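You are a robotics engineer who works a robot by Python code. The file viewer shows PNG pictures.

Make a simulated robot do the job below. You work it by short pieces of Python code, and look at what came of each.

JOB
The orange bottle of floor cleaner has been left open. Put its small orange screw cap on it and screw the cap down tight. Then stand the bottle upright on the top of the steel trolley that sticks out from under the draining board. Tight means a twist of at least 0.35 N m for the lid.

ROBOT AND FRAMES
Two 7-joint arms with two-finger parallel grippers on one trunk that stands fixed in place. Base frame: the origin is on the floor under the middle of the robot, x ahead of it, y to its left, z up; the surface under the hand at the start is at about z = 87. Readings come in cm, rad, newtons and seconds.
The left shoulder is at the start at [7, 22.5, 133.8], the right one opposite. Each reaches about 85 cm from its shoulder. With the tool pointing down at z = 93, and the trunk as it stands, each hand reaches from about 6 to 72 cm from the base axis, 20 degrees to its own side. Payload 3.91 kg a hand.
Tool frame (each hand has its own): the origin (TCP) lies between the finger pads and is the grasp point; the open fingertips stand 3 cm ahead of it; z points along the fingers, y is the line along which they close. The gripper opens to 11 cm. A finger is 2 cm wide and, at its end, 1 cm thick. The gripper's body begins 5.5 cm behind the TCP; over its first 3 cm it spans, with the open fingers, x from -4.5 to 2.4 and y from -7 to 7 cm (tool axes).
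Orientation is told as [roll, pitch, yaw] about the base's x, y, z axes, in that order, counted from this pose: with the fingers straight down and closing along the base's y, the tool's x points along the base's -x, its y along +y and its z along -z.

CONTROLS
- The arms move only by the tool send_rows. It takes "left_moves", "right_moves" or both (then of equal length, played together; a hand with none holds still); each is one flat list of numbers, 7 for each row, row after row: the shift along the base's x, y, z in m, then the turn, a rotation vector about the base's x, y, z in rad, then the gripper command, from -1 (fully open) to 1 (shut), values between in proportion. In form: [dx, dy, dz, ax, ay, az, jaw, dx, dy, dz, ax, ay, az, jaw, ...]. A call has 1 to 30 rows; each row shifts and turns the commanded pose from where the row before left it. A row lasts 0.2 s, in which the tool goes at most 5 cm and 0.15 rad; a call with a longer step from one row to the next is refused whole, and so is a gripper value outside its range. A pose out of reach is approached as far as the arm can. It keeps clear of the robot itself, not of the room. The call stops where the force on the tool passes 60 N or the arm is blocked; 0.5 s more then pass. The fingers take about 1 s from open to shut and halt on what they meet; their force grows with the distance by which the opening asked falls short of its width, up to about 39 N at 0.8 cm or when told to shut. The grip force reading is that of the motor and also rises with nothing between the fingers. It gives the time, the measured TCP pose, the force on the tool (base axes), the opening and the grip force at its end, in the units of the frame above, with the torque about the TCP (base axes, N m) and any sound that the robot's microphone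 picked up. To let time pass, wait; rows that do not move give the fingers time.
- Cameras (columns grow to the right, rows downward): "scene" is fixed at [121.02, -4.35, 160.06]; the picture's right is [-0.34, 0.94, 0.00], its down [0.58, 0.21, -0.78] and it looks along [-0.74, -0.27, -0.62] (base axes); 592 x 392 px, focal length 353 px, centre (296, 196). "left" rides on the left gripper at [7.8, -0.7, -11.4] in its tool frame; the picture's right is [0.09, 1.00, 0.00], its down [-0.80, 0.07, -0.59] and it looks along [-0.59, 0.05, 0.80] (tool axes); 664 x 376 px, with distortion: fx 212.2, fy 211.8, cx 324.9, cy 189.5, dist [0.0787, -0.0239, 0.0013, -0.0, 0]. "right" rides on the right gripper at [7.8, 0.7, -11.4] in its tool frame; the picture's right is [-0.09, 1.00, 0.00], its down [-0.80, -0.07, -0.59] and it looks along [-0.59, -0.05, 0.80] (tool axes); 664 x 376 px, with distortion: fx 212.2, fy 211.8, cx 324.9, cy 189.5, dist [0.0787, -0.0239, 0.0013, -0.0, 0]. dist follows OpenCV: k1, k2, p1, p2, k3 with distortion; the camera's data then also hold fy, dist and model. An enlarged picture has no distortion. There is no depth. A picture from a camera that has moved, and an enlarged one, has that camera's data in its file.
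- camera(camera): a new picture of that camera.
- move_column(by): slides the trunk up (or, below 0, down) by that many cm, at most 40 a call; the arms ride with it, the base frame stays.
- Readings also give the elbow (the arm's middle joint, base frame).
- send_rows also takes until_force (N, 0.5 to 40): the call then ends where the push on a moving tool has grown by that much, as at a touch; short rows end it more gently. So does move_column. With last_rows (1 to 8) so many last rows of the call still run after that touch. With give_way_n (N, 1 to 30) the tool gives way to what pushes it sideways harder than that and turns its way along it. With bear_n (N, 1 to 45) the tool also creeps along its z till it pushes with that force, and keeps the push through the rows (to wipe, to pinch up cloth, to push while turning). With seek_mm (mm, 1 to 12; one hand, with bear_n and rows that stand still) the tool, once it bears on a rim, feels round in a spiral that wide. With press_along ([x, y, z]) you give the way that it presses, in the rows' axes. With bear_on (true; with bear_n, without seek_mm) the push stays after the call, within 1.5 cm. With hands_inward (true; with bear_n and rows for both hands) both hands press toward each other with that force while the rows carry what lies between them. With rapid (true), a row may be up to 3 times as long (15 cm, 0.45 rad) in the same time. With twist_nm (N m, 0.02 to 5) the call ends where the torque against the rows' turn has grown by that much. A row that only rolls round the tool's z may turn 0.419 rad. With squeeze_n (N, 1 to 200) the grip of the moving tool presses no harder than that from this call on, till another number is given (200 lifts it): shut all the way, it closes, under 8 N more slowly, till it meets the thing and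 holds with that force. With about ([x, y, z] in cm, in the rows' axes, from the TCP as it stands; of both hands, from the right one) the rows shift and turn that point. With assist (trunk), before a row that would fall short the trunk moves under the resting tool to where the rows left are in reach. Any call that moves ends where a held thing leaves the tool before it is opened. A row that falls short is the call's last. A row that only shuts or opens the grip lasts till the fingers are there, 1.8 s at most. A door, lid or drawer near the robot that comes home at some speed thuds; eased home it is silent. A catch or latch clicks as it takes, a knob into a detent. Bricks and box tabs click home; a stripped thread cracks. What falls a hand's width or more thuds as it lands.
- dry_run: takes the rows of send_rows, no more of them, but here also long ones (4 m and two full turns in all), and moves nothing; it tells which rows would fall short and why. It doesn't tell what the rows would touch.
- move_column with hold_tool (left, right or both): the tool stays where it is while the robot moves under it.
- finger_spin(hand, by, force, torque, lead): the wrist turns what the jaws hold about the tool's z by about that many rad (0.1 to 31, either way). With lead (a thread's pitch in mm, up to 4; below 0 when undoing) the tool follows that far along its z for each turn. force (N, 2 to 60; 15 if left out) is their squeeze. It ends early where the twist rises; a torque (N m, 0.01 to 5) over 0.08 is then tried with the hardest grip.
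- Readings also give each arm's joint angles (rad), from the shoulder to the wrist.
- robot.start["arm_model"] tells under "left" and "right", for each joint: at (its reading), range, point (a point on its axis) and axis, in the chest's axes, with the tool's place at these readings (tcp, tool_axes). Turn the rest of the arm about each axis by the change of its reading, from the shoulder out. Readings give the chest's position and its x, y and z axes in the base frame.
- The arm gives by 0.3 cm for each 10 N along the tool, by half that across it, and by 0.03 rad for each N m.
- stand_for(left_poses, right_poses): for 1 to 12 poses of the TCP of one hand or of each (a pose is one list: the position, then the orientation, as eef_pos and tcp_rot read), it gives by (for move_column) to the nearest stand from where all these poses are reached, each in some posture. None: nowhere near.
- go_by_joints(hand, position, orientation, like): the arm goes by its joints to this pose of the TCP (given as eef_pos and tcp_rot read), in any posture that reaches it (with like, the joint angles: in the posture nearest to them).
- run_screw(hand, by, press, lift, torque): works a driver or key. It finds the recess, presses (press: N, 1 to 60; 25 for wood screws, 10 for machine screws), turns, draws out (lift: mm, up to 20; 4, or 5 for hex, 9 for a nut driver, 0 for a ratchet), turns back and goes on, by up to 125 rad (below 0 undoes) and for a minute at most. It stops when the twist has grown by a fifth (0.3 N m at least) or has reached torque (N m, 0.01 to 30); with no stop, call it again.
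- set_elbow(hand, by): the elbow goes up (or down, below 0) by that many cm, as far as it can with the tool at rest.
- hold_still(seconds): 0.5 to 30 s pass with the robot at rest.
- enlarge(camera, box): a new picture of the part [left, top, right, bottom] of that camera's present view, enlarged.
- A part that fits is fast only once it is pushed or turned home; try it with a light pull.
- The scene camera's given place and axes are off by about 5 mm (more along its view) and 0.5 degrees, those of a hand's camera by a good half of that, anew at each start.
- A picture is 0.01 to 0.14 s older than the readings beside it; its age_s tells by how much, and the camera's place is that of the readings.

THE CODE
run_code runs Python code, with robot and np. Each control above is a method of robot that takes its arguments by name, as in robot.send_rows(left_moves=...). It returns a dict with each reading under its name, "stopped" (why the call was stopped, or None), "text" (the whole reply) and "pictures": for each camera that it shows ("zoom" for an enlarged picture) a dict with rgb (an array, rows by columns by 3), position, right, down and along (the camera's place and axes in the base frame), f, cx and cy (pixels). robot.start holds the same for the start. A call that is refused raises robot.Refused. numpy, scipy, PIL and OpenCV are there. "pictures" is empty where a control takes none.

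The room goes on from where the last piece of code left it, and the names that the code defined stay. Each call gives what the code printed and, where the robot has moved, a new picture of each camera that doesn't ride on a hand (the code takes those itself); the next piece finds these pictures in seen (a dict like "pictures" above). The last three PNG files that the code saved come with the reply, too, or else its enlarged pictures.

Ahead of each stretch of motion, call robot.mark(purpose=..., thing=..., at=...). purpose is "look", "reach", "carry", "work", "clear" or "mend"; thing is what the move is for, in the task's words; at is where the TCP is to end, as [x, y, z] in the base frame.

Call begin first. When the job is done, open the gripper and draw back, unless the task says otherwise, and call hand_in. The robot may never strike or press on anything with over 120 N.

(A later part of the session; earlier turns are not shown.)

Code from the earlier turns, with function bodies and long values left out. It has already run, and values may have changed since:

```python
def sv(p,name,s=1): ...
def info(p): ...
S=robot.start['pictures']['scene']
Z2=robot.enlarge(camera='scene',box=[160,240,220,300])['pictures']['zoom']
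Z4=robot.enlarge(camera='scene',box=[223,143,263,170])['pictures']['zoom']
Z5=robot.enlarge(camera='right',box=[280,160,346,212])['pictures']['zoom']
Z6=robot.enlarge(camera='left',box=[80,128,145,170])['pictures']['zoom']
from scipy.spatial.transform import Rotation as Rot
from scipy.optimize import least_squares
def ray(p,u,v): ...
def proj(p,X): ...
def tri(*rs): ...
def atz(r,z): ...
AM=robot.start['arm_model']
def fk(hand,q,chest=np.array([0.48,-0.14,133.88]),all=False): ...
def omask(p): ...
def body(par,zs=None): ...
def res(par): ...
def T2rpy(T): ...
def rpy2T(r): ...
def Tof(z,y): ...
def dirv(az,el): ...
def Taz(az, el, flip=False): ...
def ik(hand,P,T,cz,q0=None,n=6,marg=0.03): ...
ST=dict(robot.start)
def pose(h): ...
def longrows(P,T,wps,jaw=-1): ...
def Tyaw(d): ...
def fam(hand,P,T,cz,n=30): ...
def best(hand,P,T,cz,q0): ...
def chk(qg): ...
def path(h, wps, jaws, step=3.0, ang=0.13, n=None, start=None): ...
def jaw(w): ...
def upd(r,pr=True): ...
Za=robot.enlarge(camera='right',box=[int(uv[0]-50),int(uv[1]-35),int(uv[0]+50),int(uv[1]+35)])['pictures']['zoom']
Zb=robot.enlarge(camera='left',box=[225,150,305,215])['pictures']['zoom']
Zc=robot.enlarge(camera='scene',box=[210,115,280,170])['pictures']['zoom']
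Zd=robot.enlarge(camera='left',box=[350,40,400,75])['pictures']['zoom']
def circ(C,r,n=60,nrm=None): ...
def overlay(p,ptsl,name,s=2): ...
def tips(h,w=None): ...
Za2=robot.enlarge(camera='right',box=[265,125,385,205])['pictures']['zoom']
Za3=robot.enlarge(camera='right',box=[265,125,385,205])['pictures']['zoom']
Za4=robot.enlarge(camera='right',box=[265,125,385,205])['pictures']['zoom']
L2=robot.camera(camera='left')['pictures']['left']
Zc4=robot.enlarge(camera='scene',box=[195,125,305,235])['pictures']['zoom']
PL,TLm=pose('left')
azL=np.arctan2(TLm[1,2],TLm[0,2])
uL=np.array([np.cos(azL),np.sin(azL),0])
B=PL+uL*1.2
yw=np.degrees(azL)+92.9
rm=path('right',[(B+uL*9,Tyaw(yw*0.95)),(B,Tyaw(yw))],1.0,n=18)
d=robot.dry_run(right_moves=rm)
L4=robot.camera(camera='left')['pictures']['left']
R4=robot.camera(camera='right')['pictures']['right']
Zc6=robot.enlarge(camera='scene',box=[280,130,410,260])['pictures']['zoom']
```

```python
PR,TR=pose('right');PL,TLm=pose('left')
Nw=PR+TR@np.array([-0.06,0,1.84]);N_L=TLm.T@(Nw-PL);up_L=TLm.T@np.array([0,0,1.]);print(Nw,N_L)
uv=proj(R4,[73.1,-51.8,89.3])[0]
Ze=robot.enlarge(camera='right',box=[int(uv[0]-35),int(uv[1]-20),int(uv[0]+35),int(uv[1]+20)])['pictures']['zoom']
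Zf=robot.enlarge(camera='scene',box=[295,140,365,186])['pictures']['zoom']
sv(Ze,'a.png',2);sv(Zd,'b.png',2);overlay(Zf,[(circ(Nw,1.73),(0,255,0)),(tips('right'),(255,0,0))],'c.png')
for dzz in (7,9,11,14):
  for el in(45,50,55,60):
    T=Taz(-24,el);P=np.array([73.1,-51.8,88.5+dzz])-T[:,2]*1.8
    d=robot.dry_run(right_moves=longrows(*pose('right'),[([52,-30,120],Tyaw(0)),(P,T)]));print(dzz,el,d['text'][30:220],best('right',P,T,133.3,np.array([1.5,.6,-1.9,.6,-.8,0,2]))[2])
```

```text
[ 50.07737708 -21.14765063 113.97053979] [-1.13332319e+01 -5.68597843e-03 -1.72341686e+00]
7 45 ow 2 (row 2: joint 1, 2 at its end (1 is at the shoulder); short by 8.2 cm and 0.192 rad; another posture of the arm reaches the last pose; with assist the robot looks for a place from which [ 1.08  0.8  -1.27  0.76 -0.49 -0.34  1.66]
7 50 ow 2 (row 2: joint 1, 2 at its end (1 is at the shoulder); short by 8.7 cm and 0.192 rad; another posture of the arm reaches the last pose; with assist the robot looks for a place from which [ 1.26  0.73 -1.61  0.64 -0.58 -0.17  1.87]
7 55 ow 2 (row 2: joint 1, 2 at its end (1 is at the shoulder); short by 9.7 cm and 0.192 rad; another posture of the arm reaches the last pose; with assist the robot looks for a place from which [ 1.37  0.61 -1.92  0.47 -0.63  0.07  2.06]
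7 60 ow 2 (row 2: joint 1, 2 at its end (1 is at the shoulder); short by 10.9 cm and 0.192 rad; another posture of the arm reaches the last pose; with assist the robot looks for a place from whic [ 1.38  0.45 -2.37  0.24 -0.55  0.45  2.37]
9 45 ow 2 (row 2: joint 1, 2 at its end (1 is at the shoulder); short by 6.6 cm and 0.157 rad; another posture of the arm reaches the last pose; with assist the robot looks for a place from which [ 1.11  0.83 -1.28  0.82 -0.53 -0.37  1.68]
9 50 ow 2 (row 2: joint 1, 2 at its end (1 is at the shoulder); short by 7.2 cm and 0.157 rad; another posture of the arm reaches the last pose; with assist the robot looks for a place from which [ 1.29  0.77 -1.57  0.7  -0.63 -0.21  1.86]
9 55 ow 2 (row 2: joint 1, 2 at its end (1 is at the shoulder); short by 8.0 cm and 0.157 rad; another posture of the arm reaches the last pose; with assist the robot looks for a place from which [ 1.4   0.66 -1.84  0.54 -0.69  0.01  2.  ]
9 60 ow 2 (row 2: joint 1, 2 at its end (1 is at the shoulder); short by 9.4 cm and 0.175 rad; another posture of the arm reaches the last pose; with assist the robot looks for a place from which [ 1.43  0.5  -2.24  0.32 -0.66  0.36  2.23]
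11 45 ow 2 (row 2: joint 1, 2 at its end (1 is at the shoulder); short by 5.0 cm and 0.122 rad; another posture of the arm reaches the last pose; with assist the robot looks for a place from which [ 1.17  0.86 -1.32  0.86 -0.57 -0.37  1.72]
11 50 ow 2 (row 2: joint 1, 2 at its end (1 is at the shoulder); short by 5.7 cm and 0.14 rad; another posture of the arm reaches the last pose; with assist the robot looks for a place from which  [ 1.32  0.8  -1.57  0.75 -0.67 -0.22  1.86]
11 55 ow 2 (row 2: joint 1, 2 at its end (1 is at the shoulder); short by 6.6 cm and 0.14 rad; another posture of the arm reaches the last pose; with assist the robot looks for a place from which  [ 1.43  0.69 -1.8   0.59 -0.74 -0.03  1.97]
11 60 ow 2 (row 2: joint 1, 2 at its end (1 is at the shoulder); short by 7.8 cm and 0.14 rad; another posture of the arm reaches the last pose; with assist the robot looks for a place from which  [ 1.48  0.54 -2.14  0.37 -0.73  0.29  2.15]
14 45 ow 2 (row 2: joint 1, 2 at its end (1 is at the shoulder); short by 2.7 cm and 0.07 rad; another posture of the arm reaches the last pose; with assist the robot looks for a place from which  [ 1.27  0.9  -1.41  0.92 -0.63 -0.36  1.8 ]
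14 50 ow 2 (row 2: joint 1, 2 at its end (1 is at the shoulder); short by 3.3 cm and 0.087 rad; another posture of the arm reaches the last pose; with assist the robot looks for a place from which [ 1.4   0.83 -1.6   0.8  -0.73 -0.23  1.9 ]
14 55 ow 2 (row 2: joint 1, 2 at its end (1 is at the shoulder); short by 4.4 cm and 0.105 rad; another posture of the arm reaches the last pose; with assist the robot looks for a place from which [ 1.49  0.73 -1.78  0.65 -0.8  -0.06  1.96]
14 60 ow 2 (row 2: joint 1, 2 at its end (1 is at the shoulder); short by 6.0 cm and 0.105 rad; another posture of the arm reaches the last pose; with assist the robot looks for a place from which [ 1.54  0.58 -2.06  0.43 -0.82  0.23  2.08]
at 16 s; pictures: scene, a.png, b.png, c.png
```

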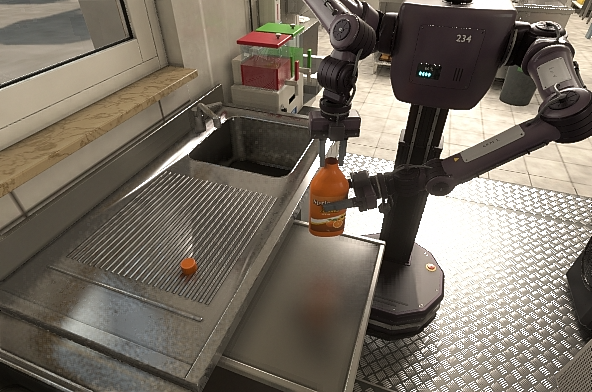

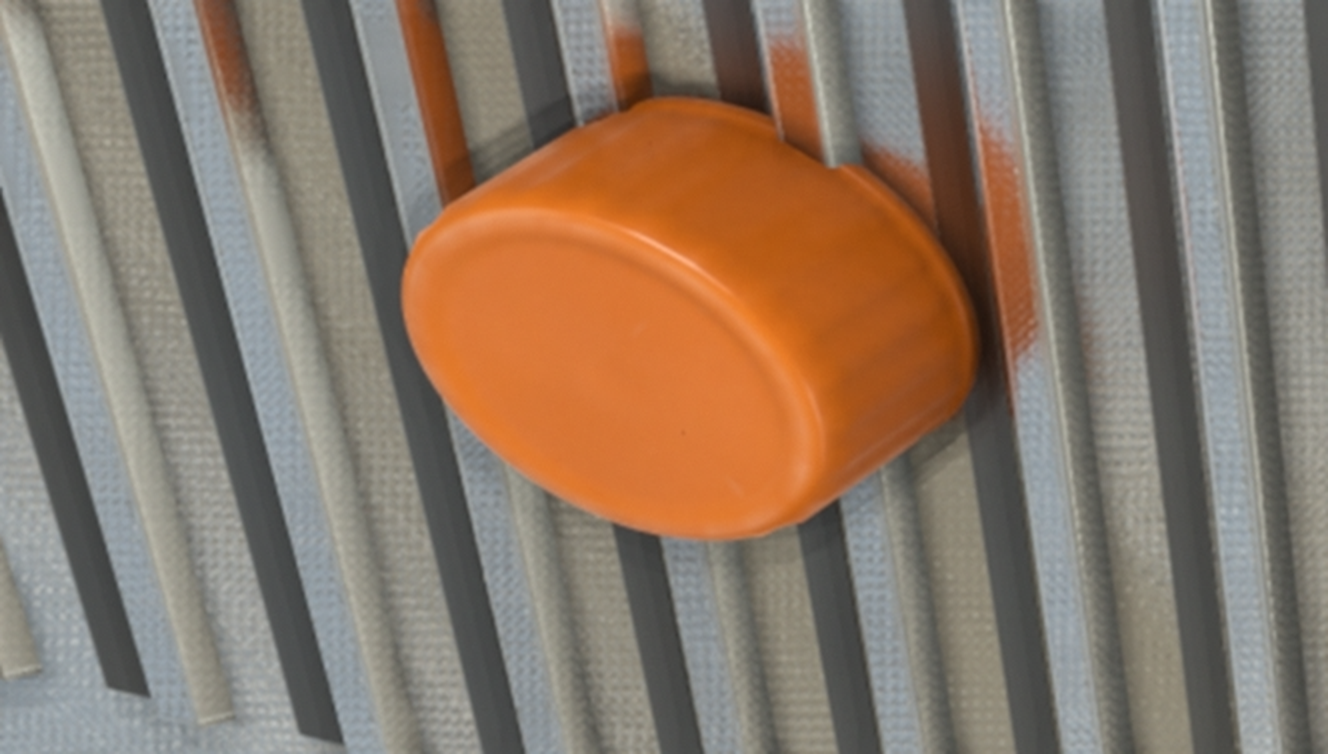

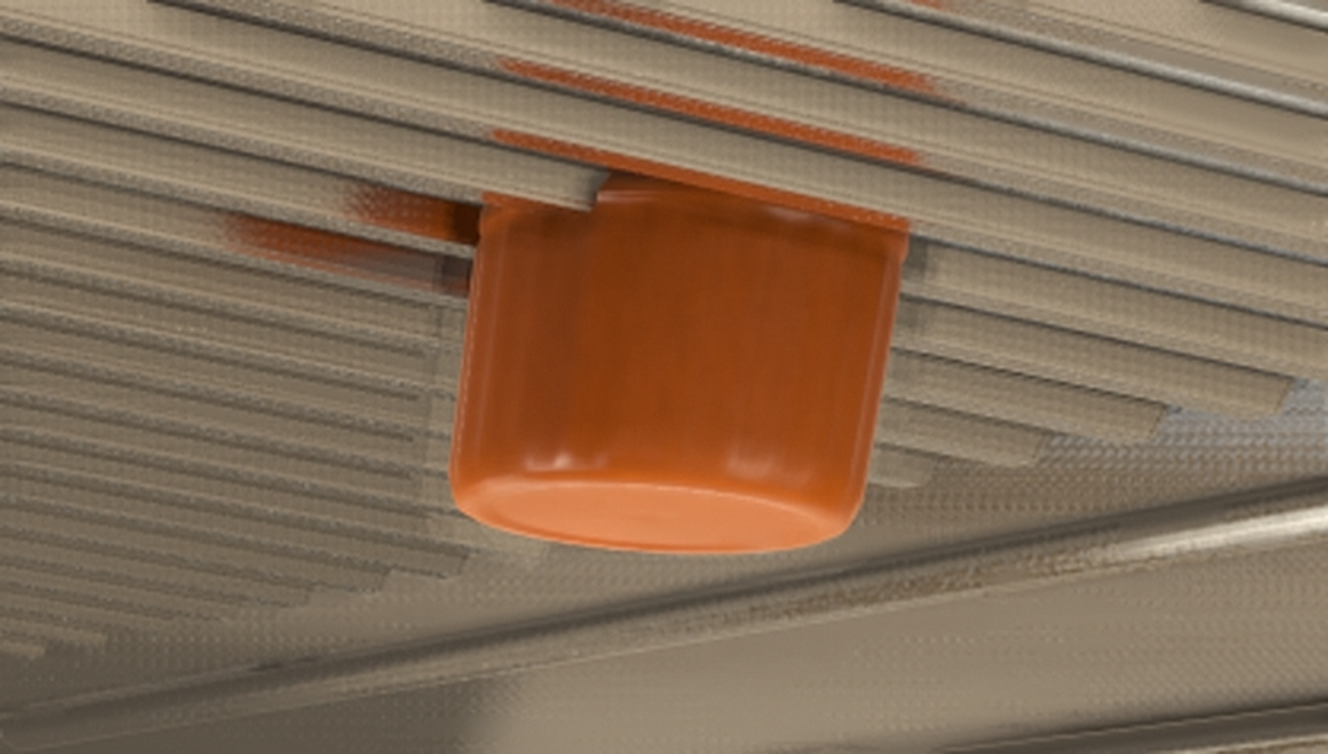

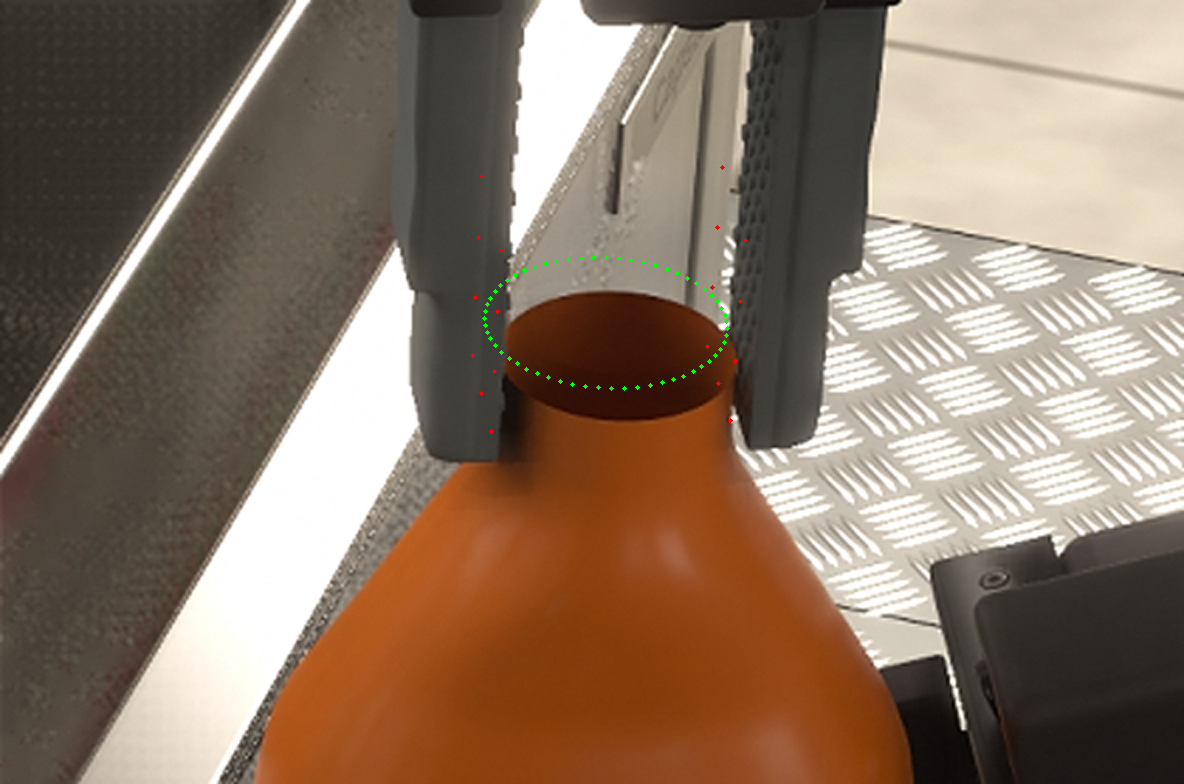

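```python
def corr(p,e):
    # e: rotation (3, rad) and shift (3, cm) in the camera's own axes
    A=np.c_[p['right'],p['down'],p['along']];q=dict(p)
    B=A@Rot.from_rotvec(e[:3]).as_matrix()
    q['right'],q['down'],q['along']=B.T;q['position']=np.array(p['position'])+A@e[3:];return q
def ell(p,C,r):
    uv=proj(p,circ(C,r,200));return np.array([(uv[:,0].min()+uv[:,0].max())/2,(uv[:,1].min()+uv[:,1].max())/2,np.ptp(uv[:,0])])
PR1,TR1=np.array([49.25,-45.27,117.13]),rpy2T([-0.001,0,0])
PR2,TR2=np.array([49.32,-45.63,112.17]),rpy2T([0.001,0.002,0.001])
PR4,TR4=pose('right')
def bres(x,pr=False):
    es,er,el_=x[:6],x[6:12],x[12:18];N0=x[18:21];C=x[21:24];rn=x[24];nt=x[25:28];r=[]
    def add(a,b,s): r.extend((np.array(a)*2-np.array(b))/s)
    add(ell(corr(Z4,es),N0,rn),[599,314,370],3);add(ell(corr(Z5,er),N0,rn),[664,235,241],3)
    add(ell(corr(Za,er),N0,rn),[651,353,413],4);add(ell(corr(Za2,er),N0,rn),[],1) if 0 else None
    add(ell(corr(Za2,er),N0,rn),[651,356,460],5);add(ell(corr(Zb,el_),N0,rn),[668,288,228],4)
    add(ell(corr(Za3,er),PR2+TR2@nt,rn),[659,358,462],4)
    add(ell(corr(Zf,es),PR4+TR4@nt,rn),[621,356,233],4)
    r.append(nt[1]/0.02);r.extend((PR2+TR2@nt-N0)/[0.04,0.1,0.04])
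    # fingertips: middle of the two near inner corners
    def tipm(p,e,P,T,w,sx): return proj(corr(p,e),np.array([P+T@np.array([sx,k*w/2,3]) for k in(-1,1)])).mean(0)
    add(tipm(Za,er,PR1,TR1,6.75,1),[(171+1192)/2,(479+387)/2],6)
    add(tipm(Zc,es,PR1,TR1,6.75,-1),[(379+712)/2,(368+433)/2],3)
    add(tipm(Zb,el_,PR1,TR1,6.75,0),[(638+704)/2,(441+606)/2],4)
    add(tipm(Zf,es,PR4,TR4,3.65,-1),[(499+750)/2,(461+448)/2],3)
    add(ell(corr(Z2,es),C,1.75)[:2],[562,302],5);add(ell(corr(Z5,er),C,1.75)[:2],[561,599],3);add(ell(corr(Z6,el_),C,1.75)[:2],[572,420],7)
    add(ell(corr(Ze,er),C,1.75)[:2],[610,378],8);add(ell(corr(Zd,el_),C,1.75)[:2],[657,516],5)
    r.extend(es/[.009,.009,.009,.5,.5,.8]);r.extend(er/[.005,.005,.005,.3,.3,.4]);r.extend(el_/[.005,.005,.005,.3,.3,.4])
    return np.array(r)
x0=np.r_[np.zeros(18),49.4,-45.6,110.3,73.1,-51.8,89.6,1.73,0,0,1.84]
f=least_squares(bres,x0);X=f.x;print(X.round(3));print(f.fun.round(1))
ES,ER,EL=X[:6],X[6:12],X[12:18];CAP=X[21:24]
overlay(corr(Zd,EL),[(circ(CAP-[0,0,h],1.97),(0,255,0)) for h in(0,2.9)],'a.png')
overlay(corr(Ze,ER),[(circ(CAP-[0,0,h],1.97),(0,255,0)) for h in(0,2.9)],'b.png')
overlay(corr(Z2,ES),[(circ(CAP-[0,0,h],1.97),(0,255,0)) for h in(0,2.9)],'c.png')
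```

```text
[ 3.00000e-03  0.00000e+00 -2.00000e-03 -2.09000e-01 -1.71000e-01
  9.30000e-02  3.00000e-03 -2.00000e-03  6.00000e-03 -4.70000e-02
  1.51000e-01  4.58000e-01  1.00000e-03  3.00000e-03 -1.00000e-03
 -1.57000e-01 -9.50000e-02  1.40000e-02  4.93450e+01 -4.56080e+01
  1.10312e+02  7.28860e+01 -5.19830e+01  8.94360e+01  1.69700e+00
 -3.90000e-02  1.00000e-02  1.86700e+00]
[ 0.3  0.2  0.1 -0.4 -0.5  0.1  1.3 -0.6 -0.  -1.3  1.7  0.1 -0.3 -0.6
  0.  -0.7 -0.  -0.8 -0.2 -0.7  1.3  0.5  0.2 -0.1 -0.2  1.1 -0.7 -0.5
  0.1  0.1  0.7  0.1  0.4 -0.1 -0.4 -0.1  0.4  0.3 -0.   0.1 -0.2 -0.1
 -0.1  0.3  0.  -0.2 -0.4 -0.3  0.1  0.5 -0.4  1.1 -0.2  0.5  1.1  0.3
  0.6 -0.2 -0.5 -0.3  0. ]
at 16 s; pictures: a.png, b.png, c.png
```

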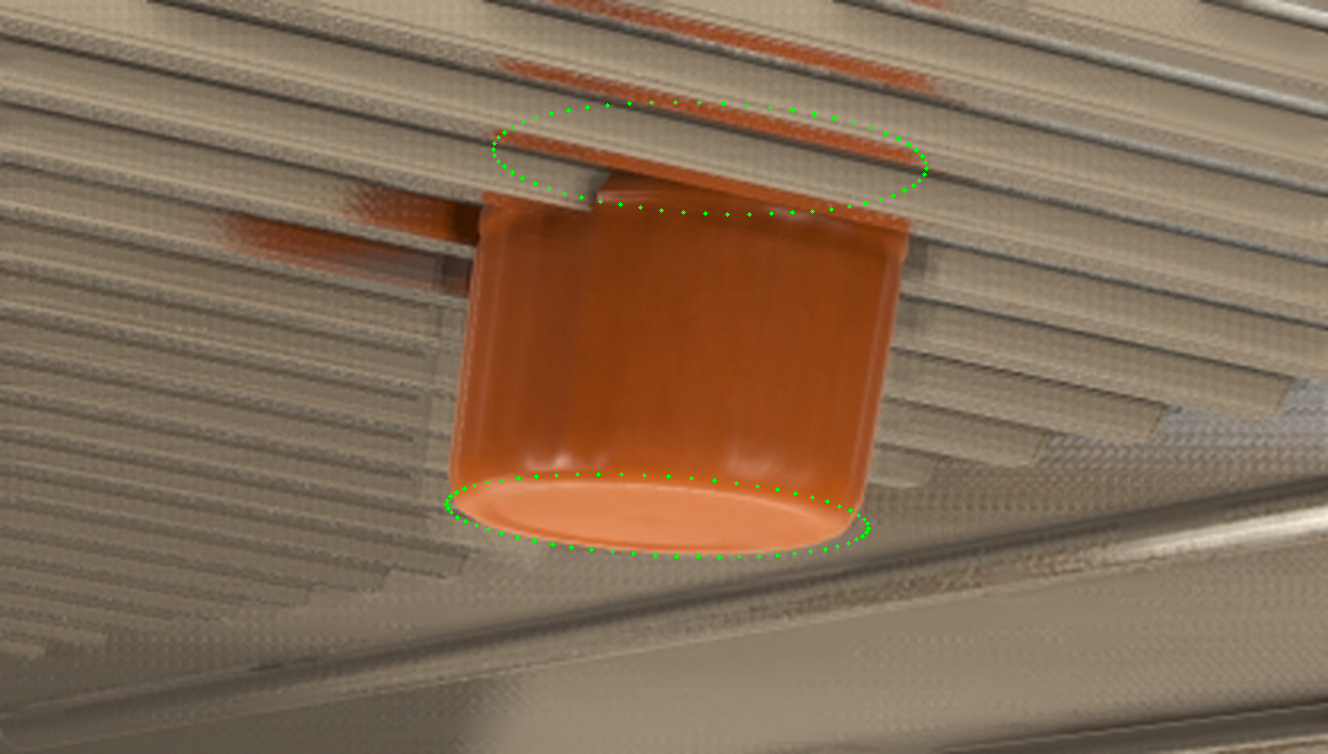

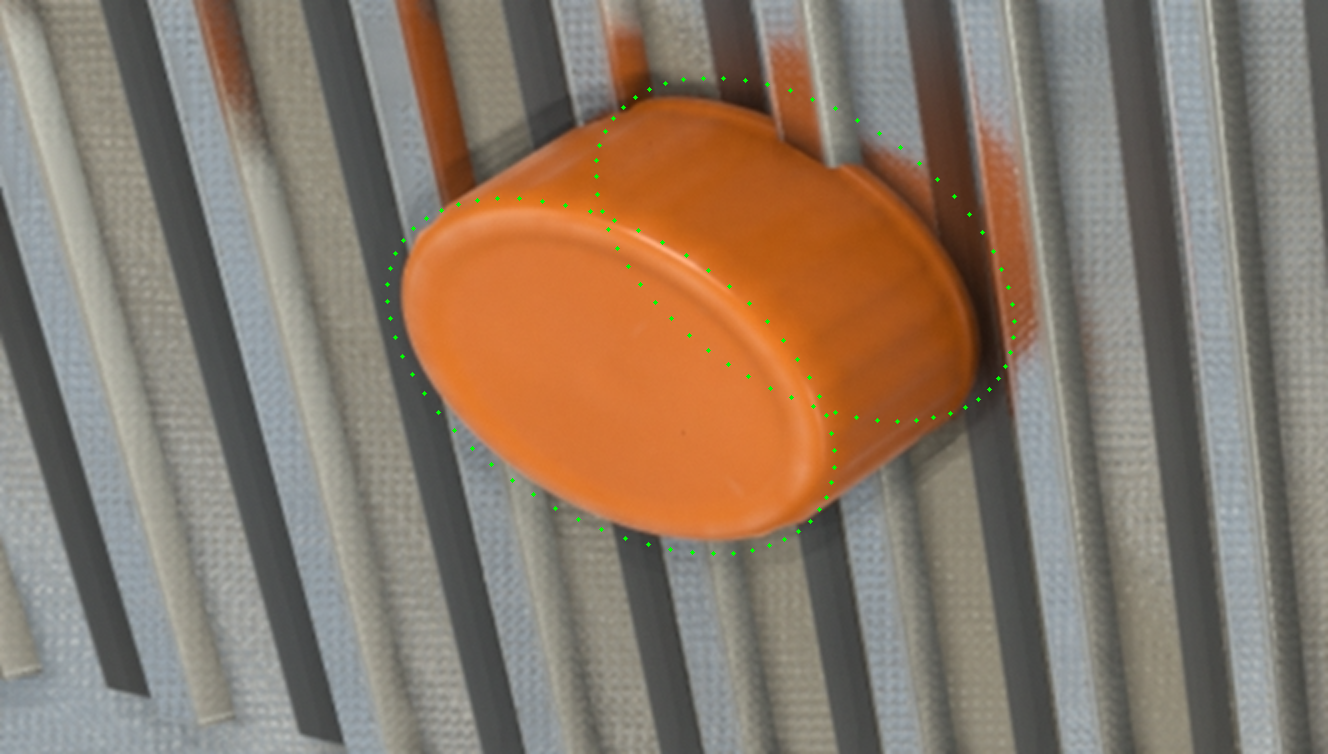

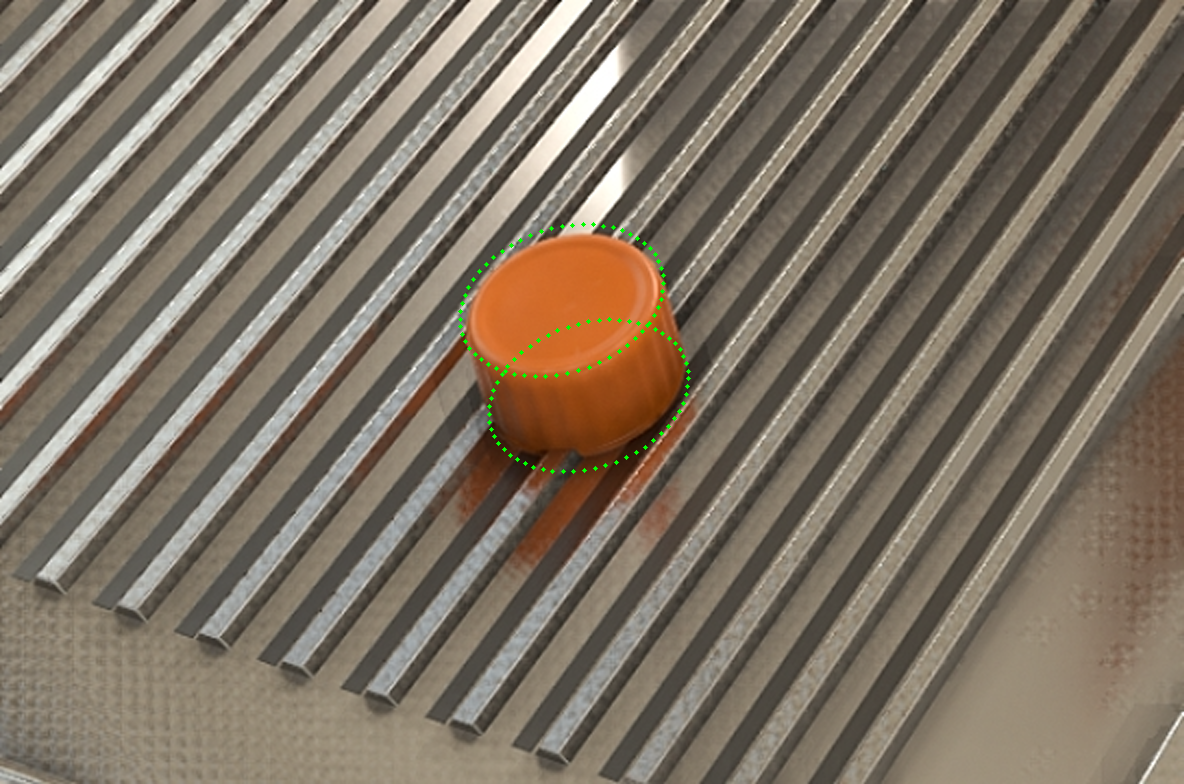

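```python
Nw=PR4+TR4@X[25:28];N_L=TLm.T@(Nw-PL)
robot.mark(purpose='clear',thing='orange bottle of floor cleaner',at=[52,-31,120])
rows=[0,0,0,0,0,0,jaw(6.5)]
rows+=path('right',[(PR4+[0,-0.3,3.0],TR4),([52,-31,120],Tyaw(10))],jaw(6.5),n=9)
d=robot.dry_run(right_moves=rows);print(d['text'])
if 'every row' in d['text']:
    r=upd(robot.send_rows(right_moves=rows))
    Zg=robot.enlarge(camera='scene',box=[280,130,410,260])['pictures']['zoom'];sv(Zg,'a.png',2)
    TC=Taz(-24,55);PC=np.array([CAP[0],CAP[1],89.06])-TC[:,2]*1.7;print(PC)
    PRE=PC-TC[:,2]*6+[0,0,1+9]
    b=best('right',PRE,TC,133.3,np.array([1.5,.6,-1.9,.6,-.8,0,2]));print(PRE,b);qg=b[2];qs=np.array(ST['right_joint angles'])
    for s in np.linspace(0,1,11):
        p,t,pts=fk('right',qs+(qg-qs)*s,np.array([.5,-.2,133.3]),all=True);print(round(s,1),p.round(1),t[:,2].round(2),pts[3].round(0),pts[5].round(0))
```

```text
every row is in reach
t: 18.6
left_eef_pos: [49.47, -20.08, 102.57]
left_tcp_rot: [0.011, -1.304, -1.201]
left_ft_force: [0.5, -0.1, -3.2]
left_torque: [0.08, 0.03, -0.02]
left_opening: 6.14
left_grasp_force: 39.3
left_joint angles: [1.421, 0.169, -2.224, 1.522, 0.436, -0.197, 1.492]
left_elbow: [36.47, 25.92, 127.79]
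right_eef_pos: [52.06, -31.01, 119.93]
right_tcp_rot: [0.001, 0.001, 0.177]
right_ft_force: [0.2, -0.1, 0.4]
right_torque: [-0.02, -0.01, 0.01]
right_opening: 6.46
right_grasp_force: 0.0
right_joint angles: [-0.7, 2.456, 0.67, 1.607, -1.285, 0.62, 2.107]
right_elbow: [23.71, -40.63, 150.93]
right joints allow a turn about the tool's z of: [0.873, -5.061]
trunk travel left (down, up): [-82.8, 11.2]
chest position: [0.68, -0.26, 133.25]
chest axes: [[1.0, 0.0, -0.0056], [0.0, 1.0, 0.0019], [0.0056, -0.0019, 1.0]]
[ 71.99513243 -51.5867656   90.45255848]
[ 68.85120354 -50.18699827 105.36747074] (np.float64(0.0), np.float64(0.62), array([ 1.53,  0.91, -1.75,  0.98, -0.85, -0.19,  2.04]), array([ 27., -45., 132.]))
0.0 [ 51.6 -30.7 120.6] [ 0.01 -0.   -1.  ] [ 24. -40. 151.] [ 51. -31. 140.]
0.1 [ 52.  -42.8 124. ] [ 0.17 -0.04 -0.98] [ 18. -44. 151.] [ 49. -42. 143.]
0.2 [ 49.6 -53.3 124.6] [ 0.28 -0.07 -0.96] [ 13. -47. 149.] [ 44. -52. 143.]
0.3 [ 46.4 -61.  121.9] [ 0.35 -0.08 -0.93] [  9. -50. 146.] [ 40. -60. 140.]
0.4 [ 44.2 -65.3 116.5] [ 0.39 -0.07 -0.92] [  7. -52. 141.] [ 37. -64. 134.]
0.5 [ 44.1 -66.2 109.9] [ 0.41 -0.04 -0.91] [  8. -52. 136.] [ 36. -65. 127.]
0.6 [ 46.5 -64.1 103.9] [ 0.41 -0.01 -0.91] [ 10. -52. 132.] [ 39. -64. 121.]
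0.7 [ 50.9 -60.3  99.7] [ 0.41  0.01 -0.91] [ 13. -52. 129.] [ 43. -60. 117.]
0.8 [ 56.4 -56.   98.2] [ 0.41 -0.02 -0.91] [ 18. -50. 128.] [ 49. -56. 115.]
0.9 [ 62.6 -52.3  99.9] [ 0.45 -0.1  -0.89] [ 23. -48. 129.] [ 54. -50. 117.]
1.0 [ 68.8 -49.9 105.2] [ 0.52 -0.23 -0.82] [ 27. -45. 132.] [ 59. -46. 121.]
at 19 s; pictures: scene, a.png
```

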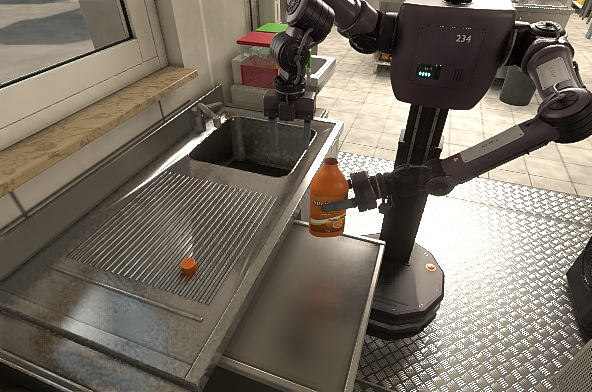

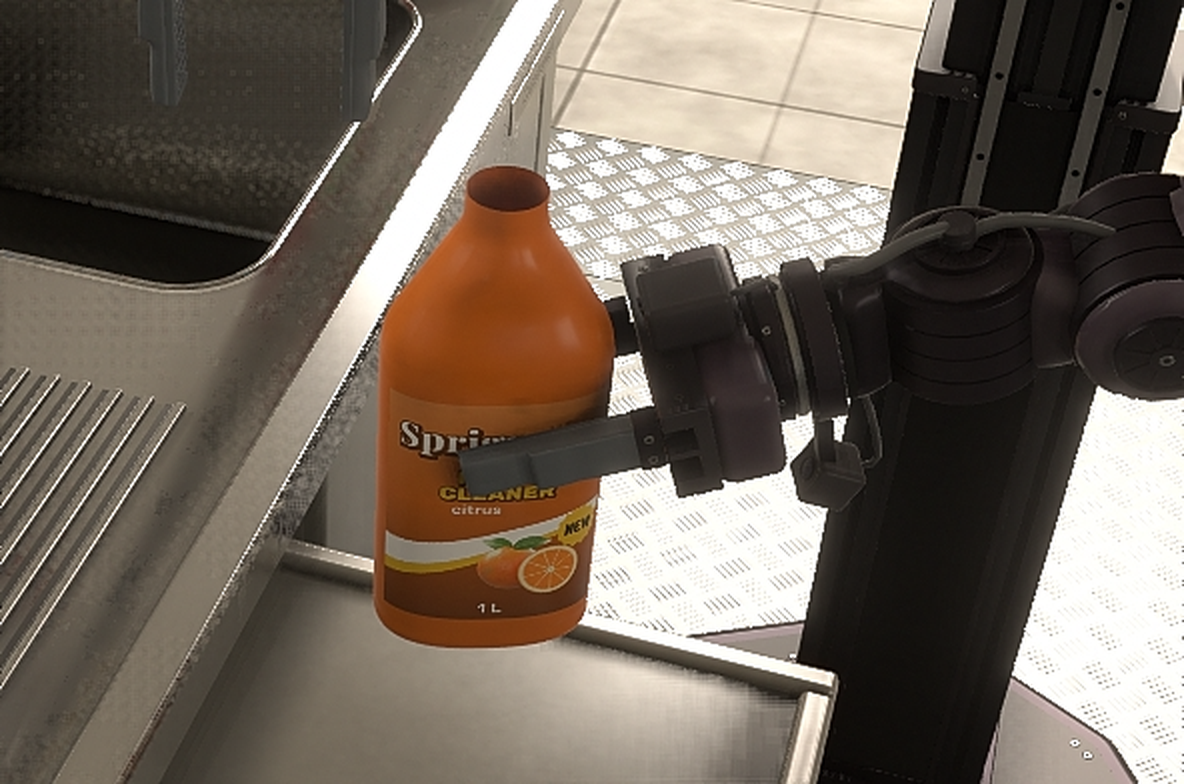

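```python
qs=np.array(ST['right_joint angles'])
for cz in(113.3,116.3,123.3,133.3):
    for P in([50,-21,106.7],[54,-24,106.7],[46,-24,106.7],[50,-21,115.7]):
        print(cz,P,best('right',P,Tyaw(20),cz,qs))
for cz in(111.3,113.3,116.3):
  for az,el in((-24,45),(-24,55),(-10,50),(-35,50)):
    T=Taz(az,el);P=np.array([CAP[0],CAP[1],89.06])-T[:,2]*1.7
    d=robot.dry_run(right_moves=longrows(*pose('right'),[(P-T[:,2]*6+[0,0,1+133.3-cz],T),(P+[0,0,133.3-cz],T)]))
    print(cz,az,el,best('right',P,T,cz,np.array([-1.1,2.4,.9,.8,-.9,0,2])),d['text'][:110])
print(robot.camera(camera='scene').keys())
```

```text
113.3 [50, -21, 106.7] (np.float64(0.22), np.float64(0.0), array([-0.72,  2.57,  0.96,  1.62, -1.47,  0.68,  2.08]), array([ 25., -37., 132.]))
113.3 [54, -24, 106.7] (np.float64(1.03), np.float64(0.0), array([-0.78,  2.57,  0.93,  1.46, -1.47,  0.65,  1.94]), array([ 26., -37., 131.]))
113.3 [46, -24, 106.7] (np.float64(0.0), np.float64(0.05), array([-0.49,  2.51,  0.73,  1.82, -1.32,  0.76,  2.14]), array([ 20., -39., 135.]))
113.3 [50, -21, 115.7] (np.float64(2.87), np.float64(0.0), array([-0.51,  2.57,  0.9 ,  1.59, -1.47,  0.82,  2.03]), array([ 21., -37., 136.]))
116.3 [50, -21, 106.7] (np.float64(0.0), np.float64(0.0), array([-0.74,  2.57,  0.91,  1.66, -1.37,  0.66,  2.14]), array([ 25., -37., 135.]))
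116.3 [54, -24, 106.7] (np.float64(0.3), np.float64(0.0), array([-0.85,  2.57,  0.96,  1.45, -1.47,  0.6 ,  1.95]), array([ 27., -37., 133.]))
116.3 [46, -24, 106.7] (np.float64(0.0), np.float64(0.09), array([-0.55,  2.47,  0.74,  1.86, -1.29,  0.69,  2.18]), array([ 21., -40., 136.]))
116.3 [50, -21, 115.7] (np.float64(1.91), np.float64(0.0), array([-0.58,  2.57,  0.91,  1.6 , -1.47,  0.78,  2.04]), array([ 22., -37., 138.]))
123.3 [50, -21, 106.7] (np.float64(0.0), np.float64(0.05), array([-0.88,  2.52,  0.91,  1.73, -1.27,  0.51,  2.22]), array([ 27., -39., 139.]))
123.3 [54, -24, 106.7] (np.float64(0.0), np.float64(0.01), array([-0.93,  2.55,  0.88,  1.53, -1.29,  0.54,  2.05]), array([ 28., -38., 138.]))
123.3 [46, -24, 106.7] (np.float64(0.0), np.float64(0.16), array([-0.72,  2.41,  0.76,  1.92, -1.21,  0.51,  2.25]), array([ 23., -41., 140.]))
123.3 [50, -21, 115.7] (np.float64(0.01), np.float64(0.0), array([-0.74,  2.57,  0.96,  1.62, -1.46,  0.66,  2.09]), array([ 25., -37., 142.]))
133.3 [50, -21, 106.7] (np.float64(0.0), np.float64(0.03), array([-1.06,  2.53,  0.82,  1.74, -1.08,  0.34,  2.28]), array([ 30., -38., 145.]))
133.3 [54, -24, 106.7] (np.float64(0.0), np.float64(0.0), array([-1.09,  2.56,  0.79,  1.55, -1.08,  0.41,  2.14]), array([ 31., -38., 144.]))
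133.3 [46, -24, 106.7] (np.float64(0.0), np.float64(0.15), array([-0.94,  2.41,  0.72,  1.91, -1.05,  0.3 ,  2.28]), array([ 27., -41., 146.]))
133.3 [50, -21, 115.7] (np.float64(0.0), np.float64(0.05), array([-0.9 ,  2.51,  0.9 ,  1.73, -1.25,  0.49,  2.22]), array([ 27., -39., 148.]))
111.3 -24 45 (np.float64(0.0), np.float64(0.05), array([-1.1 ,  2.43,  0.42,  1.09, -0.44,  0.05,  2.58]), array([ 29., -41., 120.])) every row is in reach
111.3 -24 55 (np.float64(0.0), np.float64(0.0), array([-1.15,  2.54,  0.37,  0.89, -0.5 ,  0.35,  2.6 ]), array([ 31., -39., 120.])) every row is in reach
111.3 -10 50 (np.float64(0.0), np.float64(0.05), array([-1.1 ,  2.43,  0.33,  1.  , -0.28,  0.32,  2.42]), array([ 28., -41., 120.])) every row is in reach
111.3 -35 50 (np.float64(0.01), np.float64(0.0), array([-1.15,  2.57,  0.4 ,  0.95, -0.6 ,  0.16,  2.78]), array([ 31., -38., 120.])) every row is in reach
113.3 -24 45 (np.float64(0.0), np.float64(0.01), array([-1.14,  2.45,  0.38,  1.08, -0.39,  0.04,  2.62]), array([ 29., -41., 122.])) every row is in reach
113.3 -24 55 (np.float64(0.37), np.float64(0.0), array([-1.15,  2.57,  0.26,  0.93, -0.38,  0.34,  2.72]), array([ 31., -38., 122.])) every row is in reach
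113.3 -10 50 (np.float64(0.0), np.float64(0.01), array([-1.14,  2.45,  0.29,  0.99, -0.22,  0.31,  2.47]), array([ 29., -41., 122.])) every row is in reach
113.3 -35 50 (np.float64(0.63), np.float64(0.0), array([-1.15,  2.57,  0.34,  1.  , -0.52,  0.14,  2.84]), array([ 31., -38., 122.])) right hand would fall short: row 2 (row 2: joint 1, 2 at its end (1 is at the shoulder); short by 0.4 cm and 0
116.3 -24 45 (np.float64(0.48), np.float64(0.0), array([-1.15,  2.57,  0.15,  1.09, -0.2 ,  0.05,  2.83]), array([ 31., -38., 125.])) every row is in reach
116.3 -24 55 (np.float64(1.53), np.float64(0.0), array([-1.15,  2.57,  0.18,  1.01, -0.28,  0.27,  2.79]), array([ 31., -38., 125.])) right hand would fall short: row 2 (row 2: joint 1, 2 at its end (1 is at the shoulder); short by 1.3 cm and 0
116.3 -10 50 (np.float64(0.77), np.float64(0.0), array([-1.15,  2.57,  0.02,  1.02,  0.03,  0.26,  2.73]), array([ 31., -39., 125.])) every row is in reach
116.3 -35 50 (np.float64(1.81), np.float64(0.0), array([-1.15,  2.57,  0.26,  1.07, -0.42,  0.09,  2.91]), array([ 31., -38., 125.])) right hand would fall short: row 2 (row 2: joint 1, 2 at its end (1 is at the shoulder); short by 2.1 cm and 0
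dict_keys(['stopped', 'text', 'taken', 'pictures'])
at 19 s; pictures: scene
```

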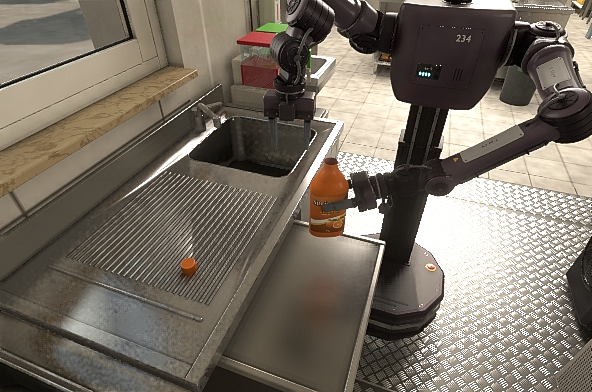

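```python
ch=np.array([.68,-.26,133.25]);lo,hi=np.array(AM['right']['range']).T
from scipy.optimize import minimize
def stats(qg):
    pts=np.array([fk('right',qs+(qg-qs)*s,ch)[0] for s in np.linspace(0,1,13)])
    P0,P1=pts[0],pts[-1];u=(P1-P0)/np.linalg.norm(P1-P0);t=np.clip((pts-P0)@u,0,np.linalg.norm(P1-P0))
    dev=np.linalg.norm(pts-P0-np.outer(t,u),axis=1).max();sink=min(P0[2],P1[2])-pts[:,2].min()
    return np.linalg.norm(np.diff(pts,axis=0),axis=1).sum(),dev,sink,pts
def cost(q):
    L,dev,sink,pts=stats(q);p,t=fk('right',q,ch);m=np.minimum(q-lo,hi-q)
    return L+np.linalg.norm(p-PRE)+15*Rot.from_matrix(t@TC.T).magnitude()+5*max(0,dev-17.5)+5*max(0,sink-3.5)+5*max(0,105-p[2])+100*max(0,q[1]-1.35)+100*max(0,1.3-q[0])+100*np.maximum(0,0.2-m).sum()
bestq=None
for s0 in([1.53,0.91,-1.75,0.98,-0.85,-0.19,2.04],[1.5,1.3,-1.5,1.6,-0.85,-0.19,2.04],[1.3,1.3,-1.3,1.9,-0.85,-0.3,2.04]):
    f=minimize(cost,s0,method='Powell',options=dict(maxfev=1500));q=f.x;L,dev,sink,pts=stats(q);p,t=fk('right',q,ch)
    print(round(f.fun,1),q.round(2),round(L,1),round(dev,1),round(sink,1),p.round(1),t[:,2].round(2),T2rpy(t).round(2))
    if bestq is None or f.fun<bestq[0]:bestq=(f.fun,q)
print(stats(bestq[1])[3].round(1))
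```

```text
73.5 [ 1.3   1.38 -1.16  1.58 -1.16 -0.37  2.06] 55.2 17.4 1.0 [ 57.1 -51.6 114.6] [ 0.55 -0.23 -0.81] [ 0.02 -0.63 -0.42]
78.9 [ 1.37  1.43 -1.23  1.8  -1.27 -0.41  2.26] 52.6 17.1 1.1 [ 53.4 -46.9 114.9] [ 0.52 -0.23 -0.82] [ 0.   -0.61 -0.42]
85.3 [ 1.3   1.51 -1.09  1.85 -1.27 -0.35  2.23] 47.6 14.1 0.7 [ 52.  -48.1 117.4] [ 0.56 -0.21 -0.8 ] [ 0.04 -0.63 -0.42]
[[ 51.8 -30.8 120.5]
 [ 51.9 -38.3 123.5]
 [ 50.9 -45.2 125.6]
 [ 49.1 -51.  126.4]
 [ 47.1 -55.7 126. ]
 [ 45.5 -59.1 124.5]
 [ 44.6 -61.1 122.2]
 [ 44.7 -61.7 119.6]
 [ 45.8 -61.2 117. ]
 [ 47.9 -59.7 115. ]
 [ 50.6 -57.4 113.8]
 [ 53.8 -54.6 113.7]
 [ 57.1 -51.6 114.6]]
at 19 s; pictures: none, as the robot has not moved
```

```python
robot.mark(purpose='reach',thing='small orange screw cap',at=[float(x) for x in PC.round(1)])
try:
    r=upd(robot.go_by_joints(hand='right',position=[57.3,-51.6,114.2],orientation=[float(x) for x in T2rpy(TC)],like=[1.3,1.36,-1.16,1.58,-1.16,-0.37,2.06]))
    d=robot.dry_run(right_moves=longrows(*pose('right'),[(PRE,TC),(PC+[0,0,9],TC),(PRE,TC),([50,-21,119],Taz(15,55)),([50,-21,115.5],Taz(15,55)),([50,-21,115.5],Tyaw(15))]));print(d['text'])
except robot.Refused as e: print('refused',e)
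```

```text
t: 23.1
left_eef_pos: [49.44, -20.09, 102.56]
left_tcp_rot: [0.007, -1.305, -1.197]
left_ft_force: [0.2, -0.4, -3.0]
left_torque: [0.11, 0.05, 0.0]
left_opening: 6.14
left_grasp_force: 38.7
left_joint angles: [1.414, 0.169, -2.225, 1.518, 0.443, -0.192, 1.491]
left_elbow: [36.16, 25.88, 127.5]
right_eef_pos: [57.32, -51.65, 114.21]
right_tcp_rot: [0.004, -0.611, -0.42]
right_ft_force: [0.1, -0.3, 0.0]
right_torque: [0.0, -0.01, 0.01]
right_opening: 6.46
right_grasp_force: 0.1
right_joint angles: [1.234, 1.353, -1.063, 1.566, -1.21, -0.401, 2.058]
right_elbow: [14.94, -51.34, 131.54]
trunk travel left (down, up): [-82.8, 11.2]
chest position: [0.71, -0.26, 133.39]
chest axes: [[1.0, 0.0, -0.0051], [0.0, 1.0, 0.0026], [0.0051, -0.0026, 1.0]]
every row is in reach
at 23 s; pictures: scene
```

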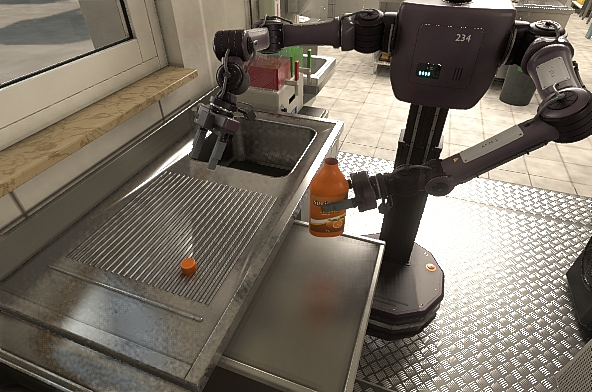

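```python
r=upd(robot.move_column(by=-9.0))
A1=PC-TC[:,2]*4.5+[0,0,0.8]
rm=path('right',[(A1,TC)],jaw(6.5),n=9)
d=robot.dry_run(right_moves=rm);print(d['text'])
if 'every row' in d['text'] and not r['stopped']:
    r=upd(robot.send_rows(right_moves=rm))
    R5=robot.camera(camera='right')['pictures']['right']
    def zoomat(cam,p,Xw,w,h):
        uv=proj(p,Xw)[0];return robot.enlarge(camera=cam,box=[int(uv[0]-w/2),int(uv[1]-h/2),int(uv[0]+w/2),int(uv[1]+h/2)])['pictures']['zoom']
    Zh=zoomat('right',R5,CAP,130,74);Zi=zoomat('scene',S,CAP+[-2,1,2],75,50)
    capm=lambda C:[(circ(C-[0,0,h],1.93),(0,255,0)) for h in(0.15,2.4)]
    overlay(corr(Zh,ER),capm(CAP)+[(tips('right'),(255,0,0))],'a.png');overlay(corr(Zi,ES),capm(CAP)+[(tips('right'),(255,0,0))],'b.png');sv(R5,'c.png',2)
```

```text
t: 24.7
left_eef_pos: [49.44, -20.08, 93.55]
left_tcp_rot: [0.007, -1.308, -1.199]
left_ft_force: [-0.2, 0.9, -2.9]
left_torque: [0.11, 0.03, 0.01]
left_opening: 6.14
left_grasp_force: 39.3
left_joint angles: [1.419, 0.171, -2.225, 1.522, 0.442, -0.194, 1.492]
left_elbow: [36.31, 26.12, 118.84]
right_eef_pos: [57.18, -51.65, 105.3]
right_tcp_rot: [0.004, -0.611, -0.42]
right_ft_force: [-0.6, -0.7, -0.1]
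right_torque: [-0.04, -0.01, 0.01]
right_opening: 6.46
right_grasp_force: 0.1
right_joint angles: [1.257, 1.354, -1.087, 1.566, -1.21, -0.396, 2.059]
right_elbow: [15.05, -51.51, 122.62]
trunk travel left (down, up): [-73.8, 20.2]
chest position: [0.65, -0.25, 124.37]
chest axes: [[1.0, 0.0, -0.0048], [0.0, 1.0, 0.0025], [0.0048, -0.0025, 1.0]]
every row is in reach
t: 27.2
left_eef_pos: [49.37, -20.0, 93.55]
left_tcp_rot: [0.007, -1.307, -1.198]
left_ft_force: [-0.8, 0.0, -3.3]
left_torque: [0.12, 0.05, -0.03]
left_opening: 6.14
left_grasp_force: 39.2
left_joint angles: [1.419, 0.171, -2.225, 1.524, 0.443, -0.195, 1.491]
left_elbow: [36.53, 26.12, 118.76]
right_eef_pos: [69.72, -50.44, 94.64]
right_tcp_rot: [-0.004, -0.611, -0.415]
right_ft_force: [0.6, -0.1, 0.1]
right_torque: [0.0, 0.0, 0.0]
right_opening: 6.46
right_grasp_force: 0.0
right_joint angles: [1.223, 0.89, -1.175, 0.909, -0.904, -0.424, 1.745]
right_elbow: [26.41, -44.82, 118.09]
right joints allow a turn about the tool's z of: [5.585, -5.411]
trunk travel left (down, up): [-73.8, 20.2]
chest position: [0.71, -0.39, 124.41]
chest axes: [[1.0, 0.0, -0.0055], [0.0, 1.0, 0.0025], [0.0055, -0.0025, 1.0]]
at 27 s; pictures: scene, a.png, b.png, c.png
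```

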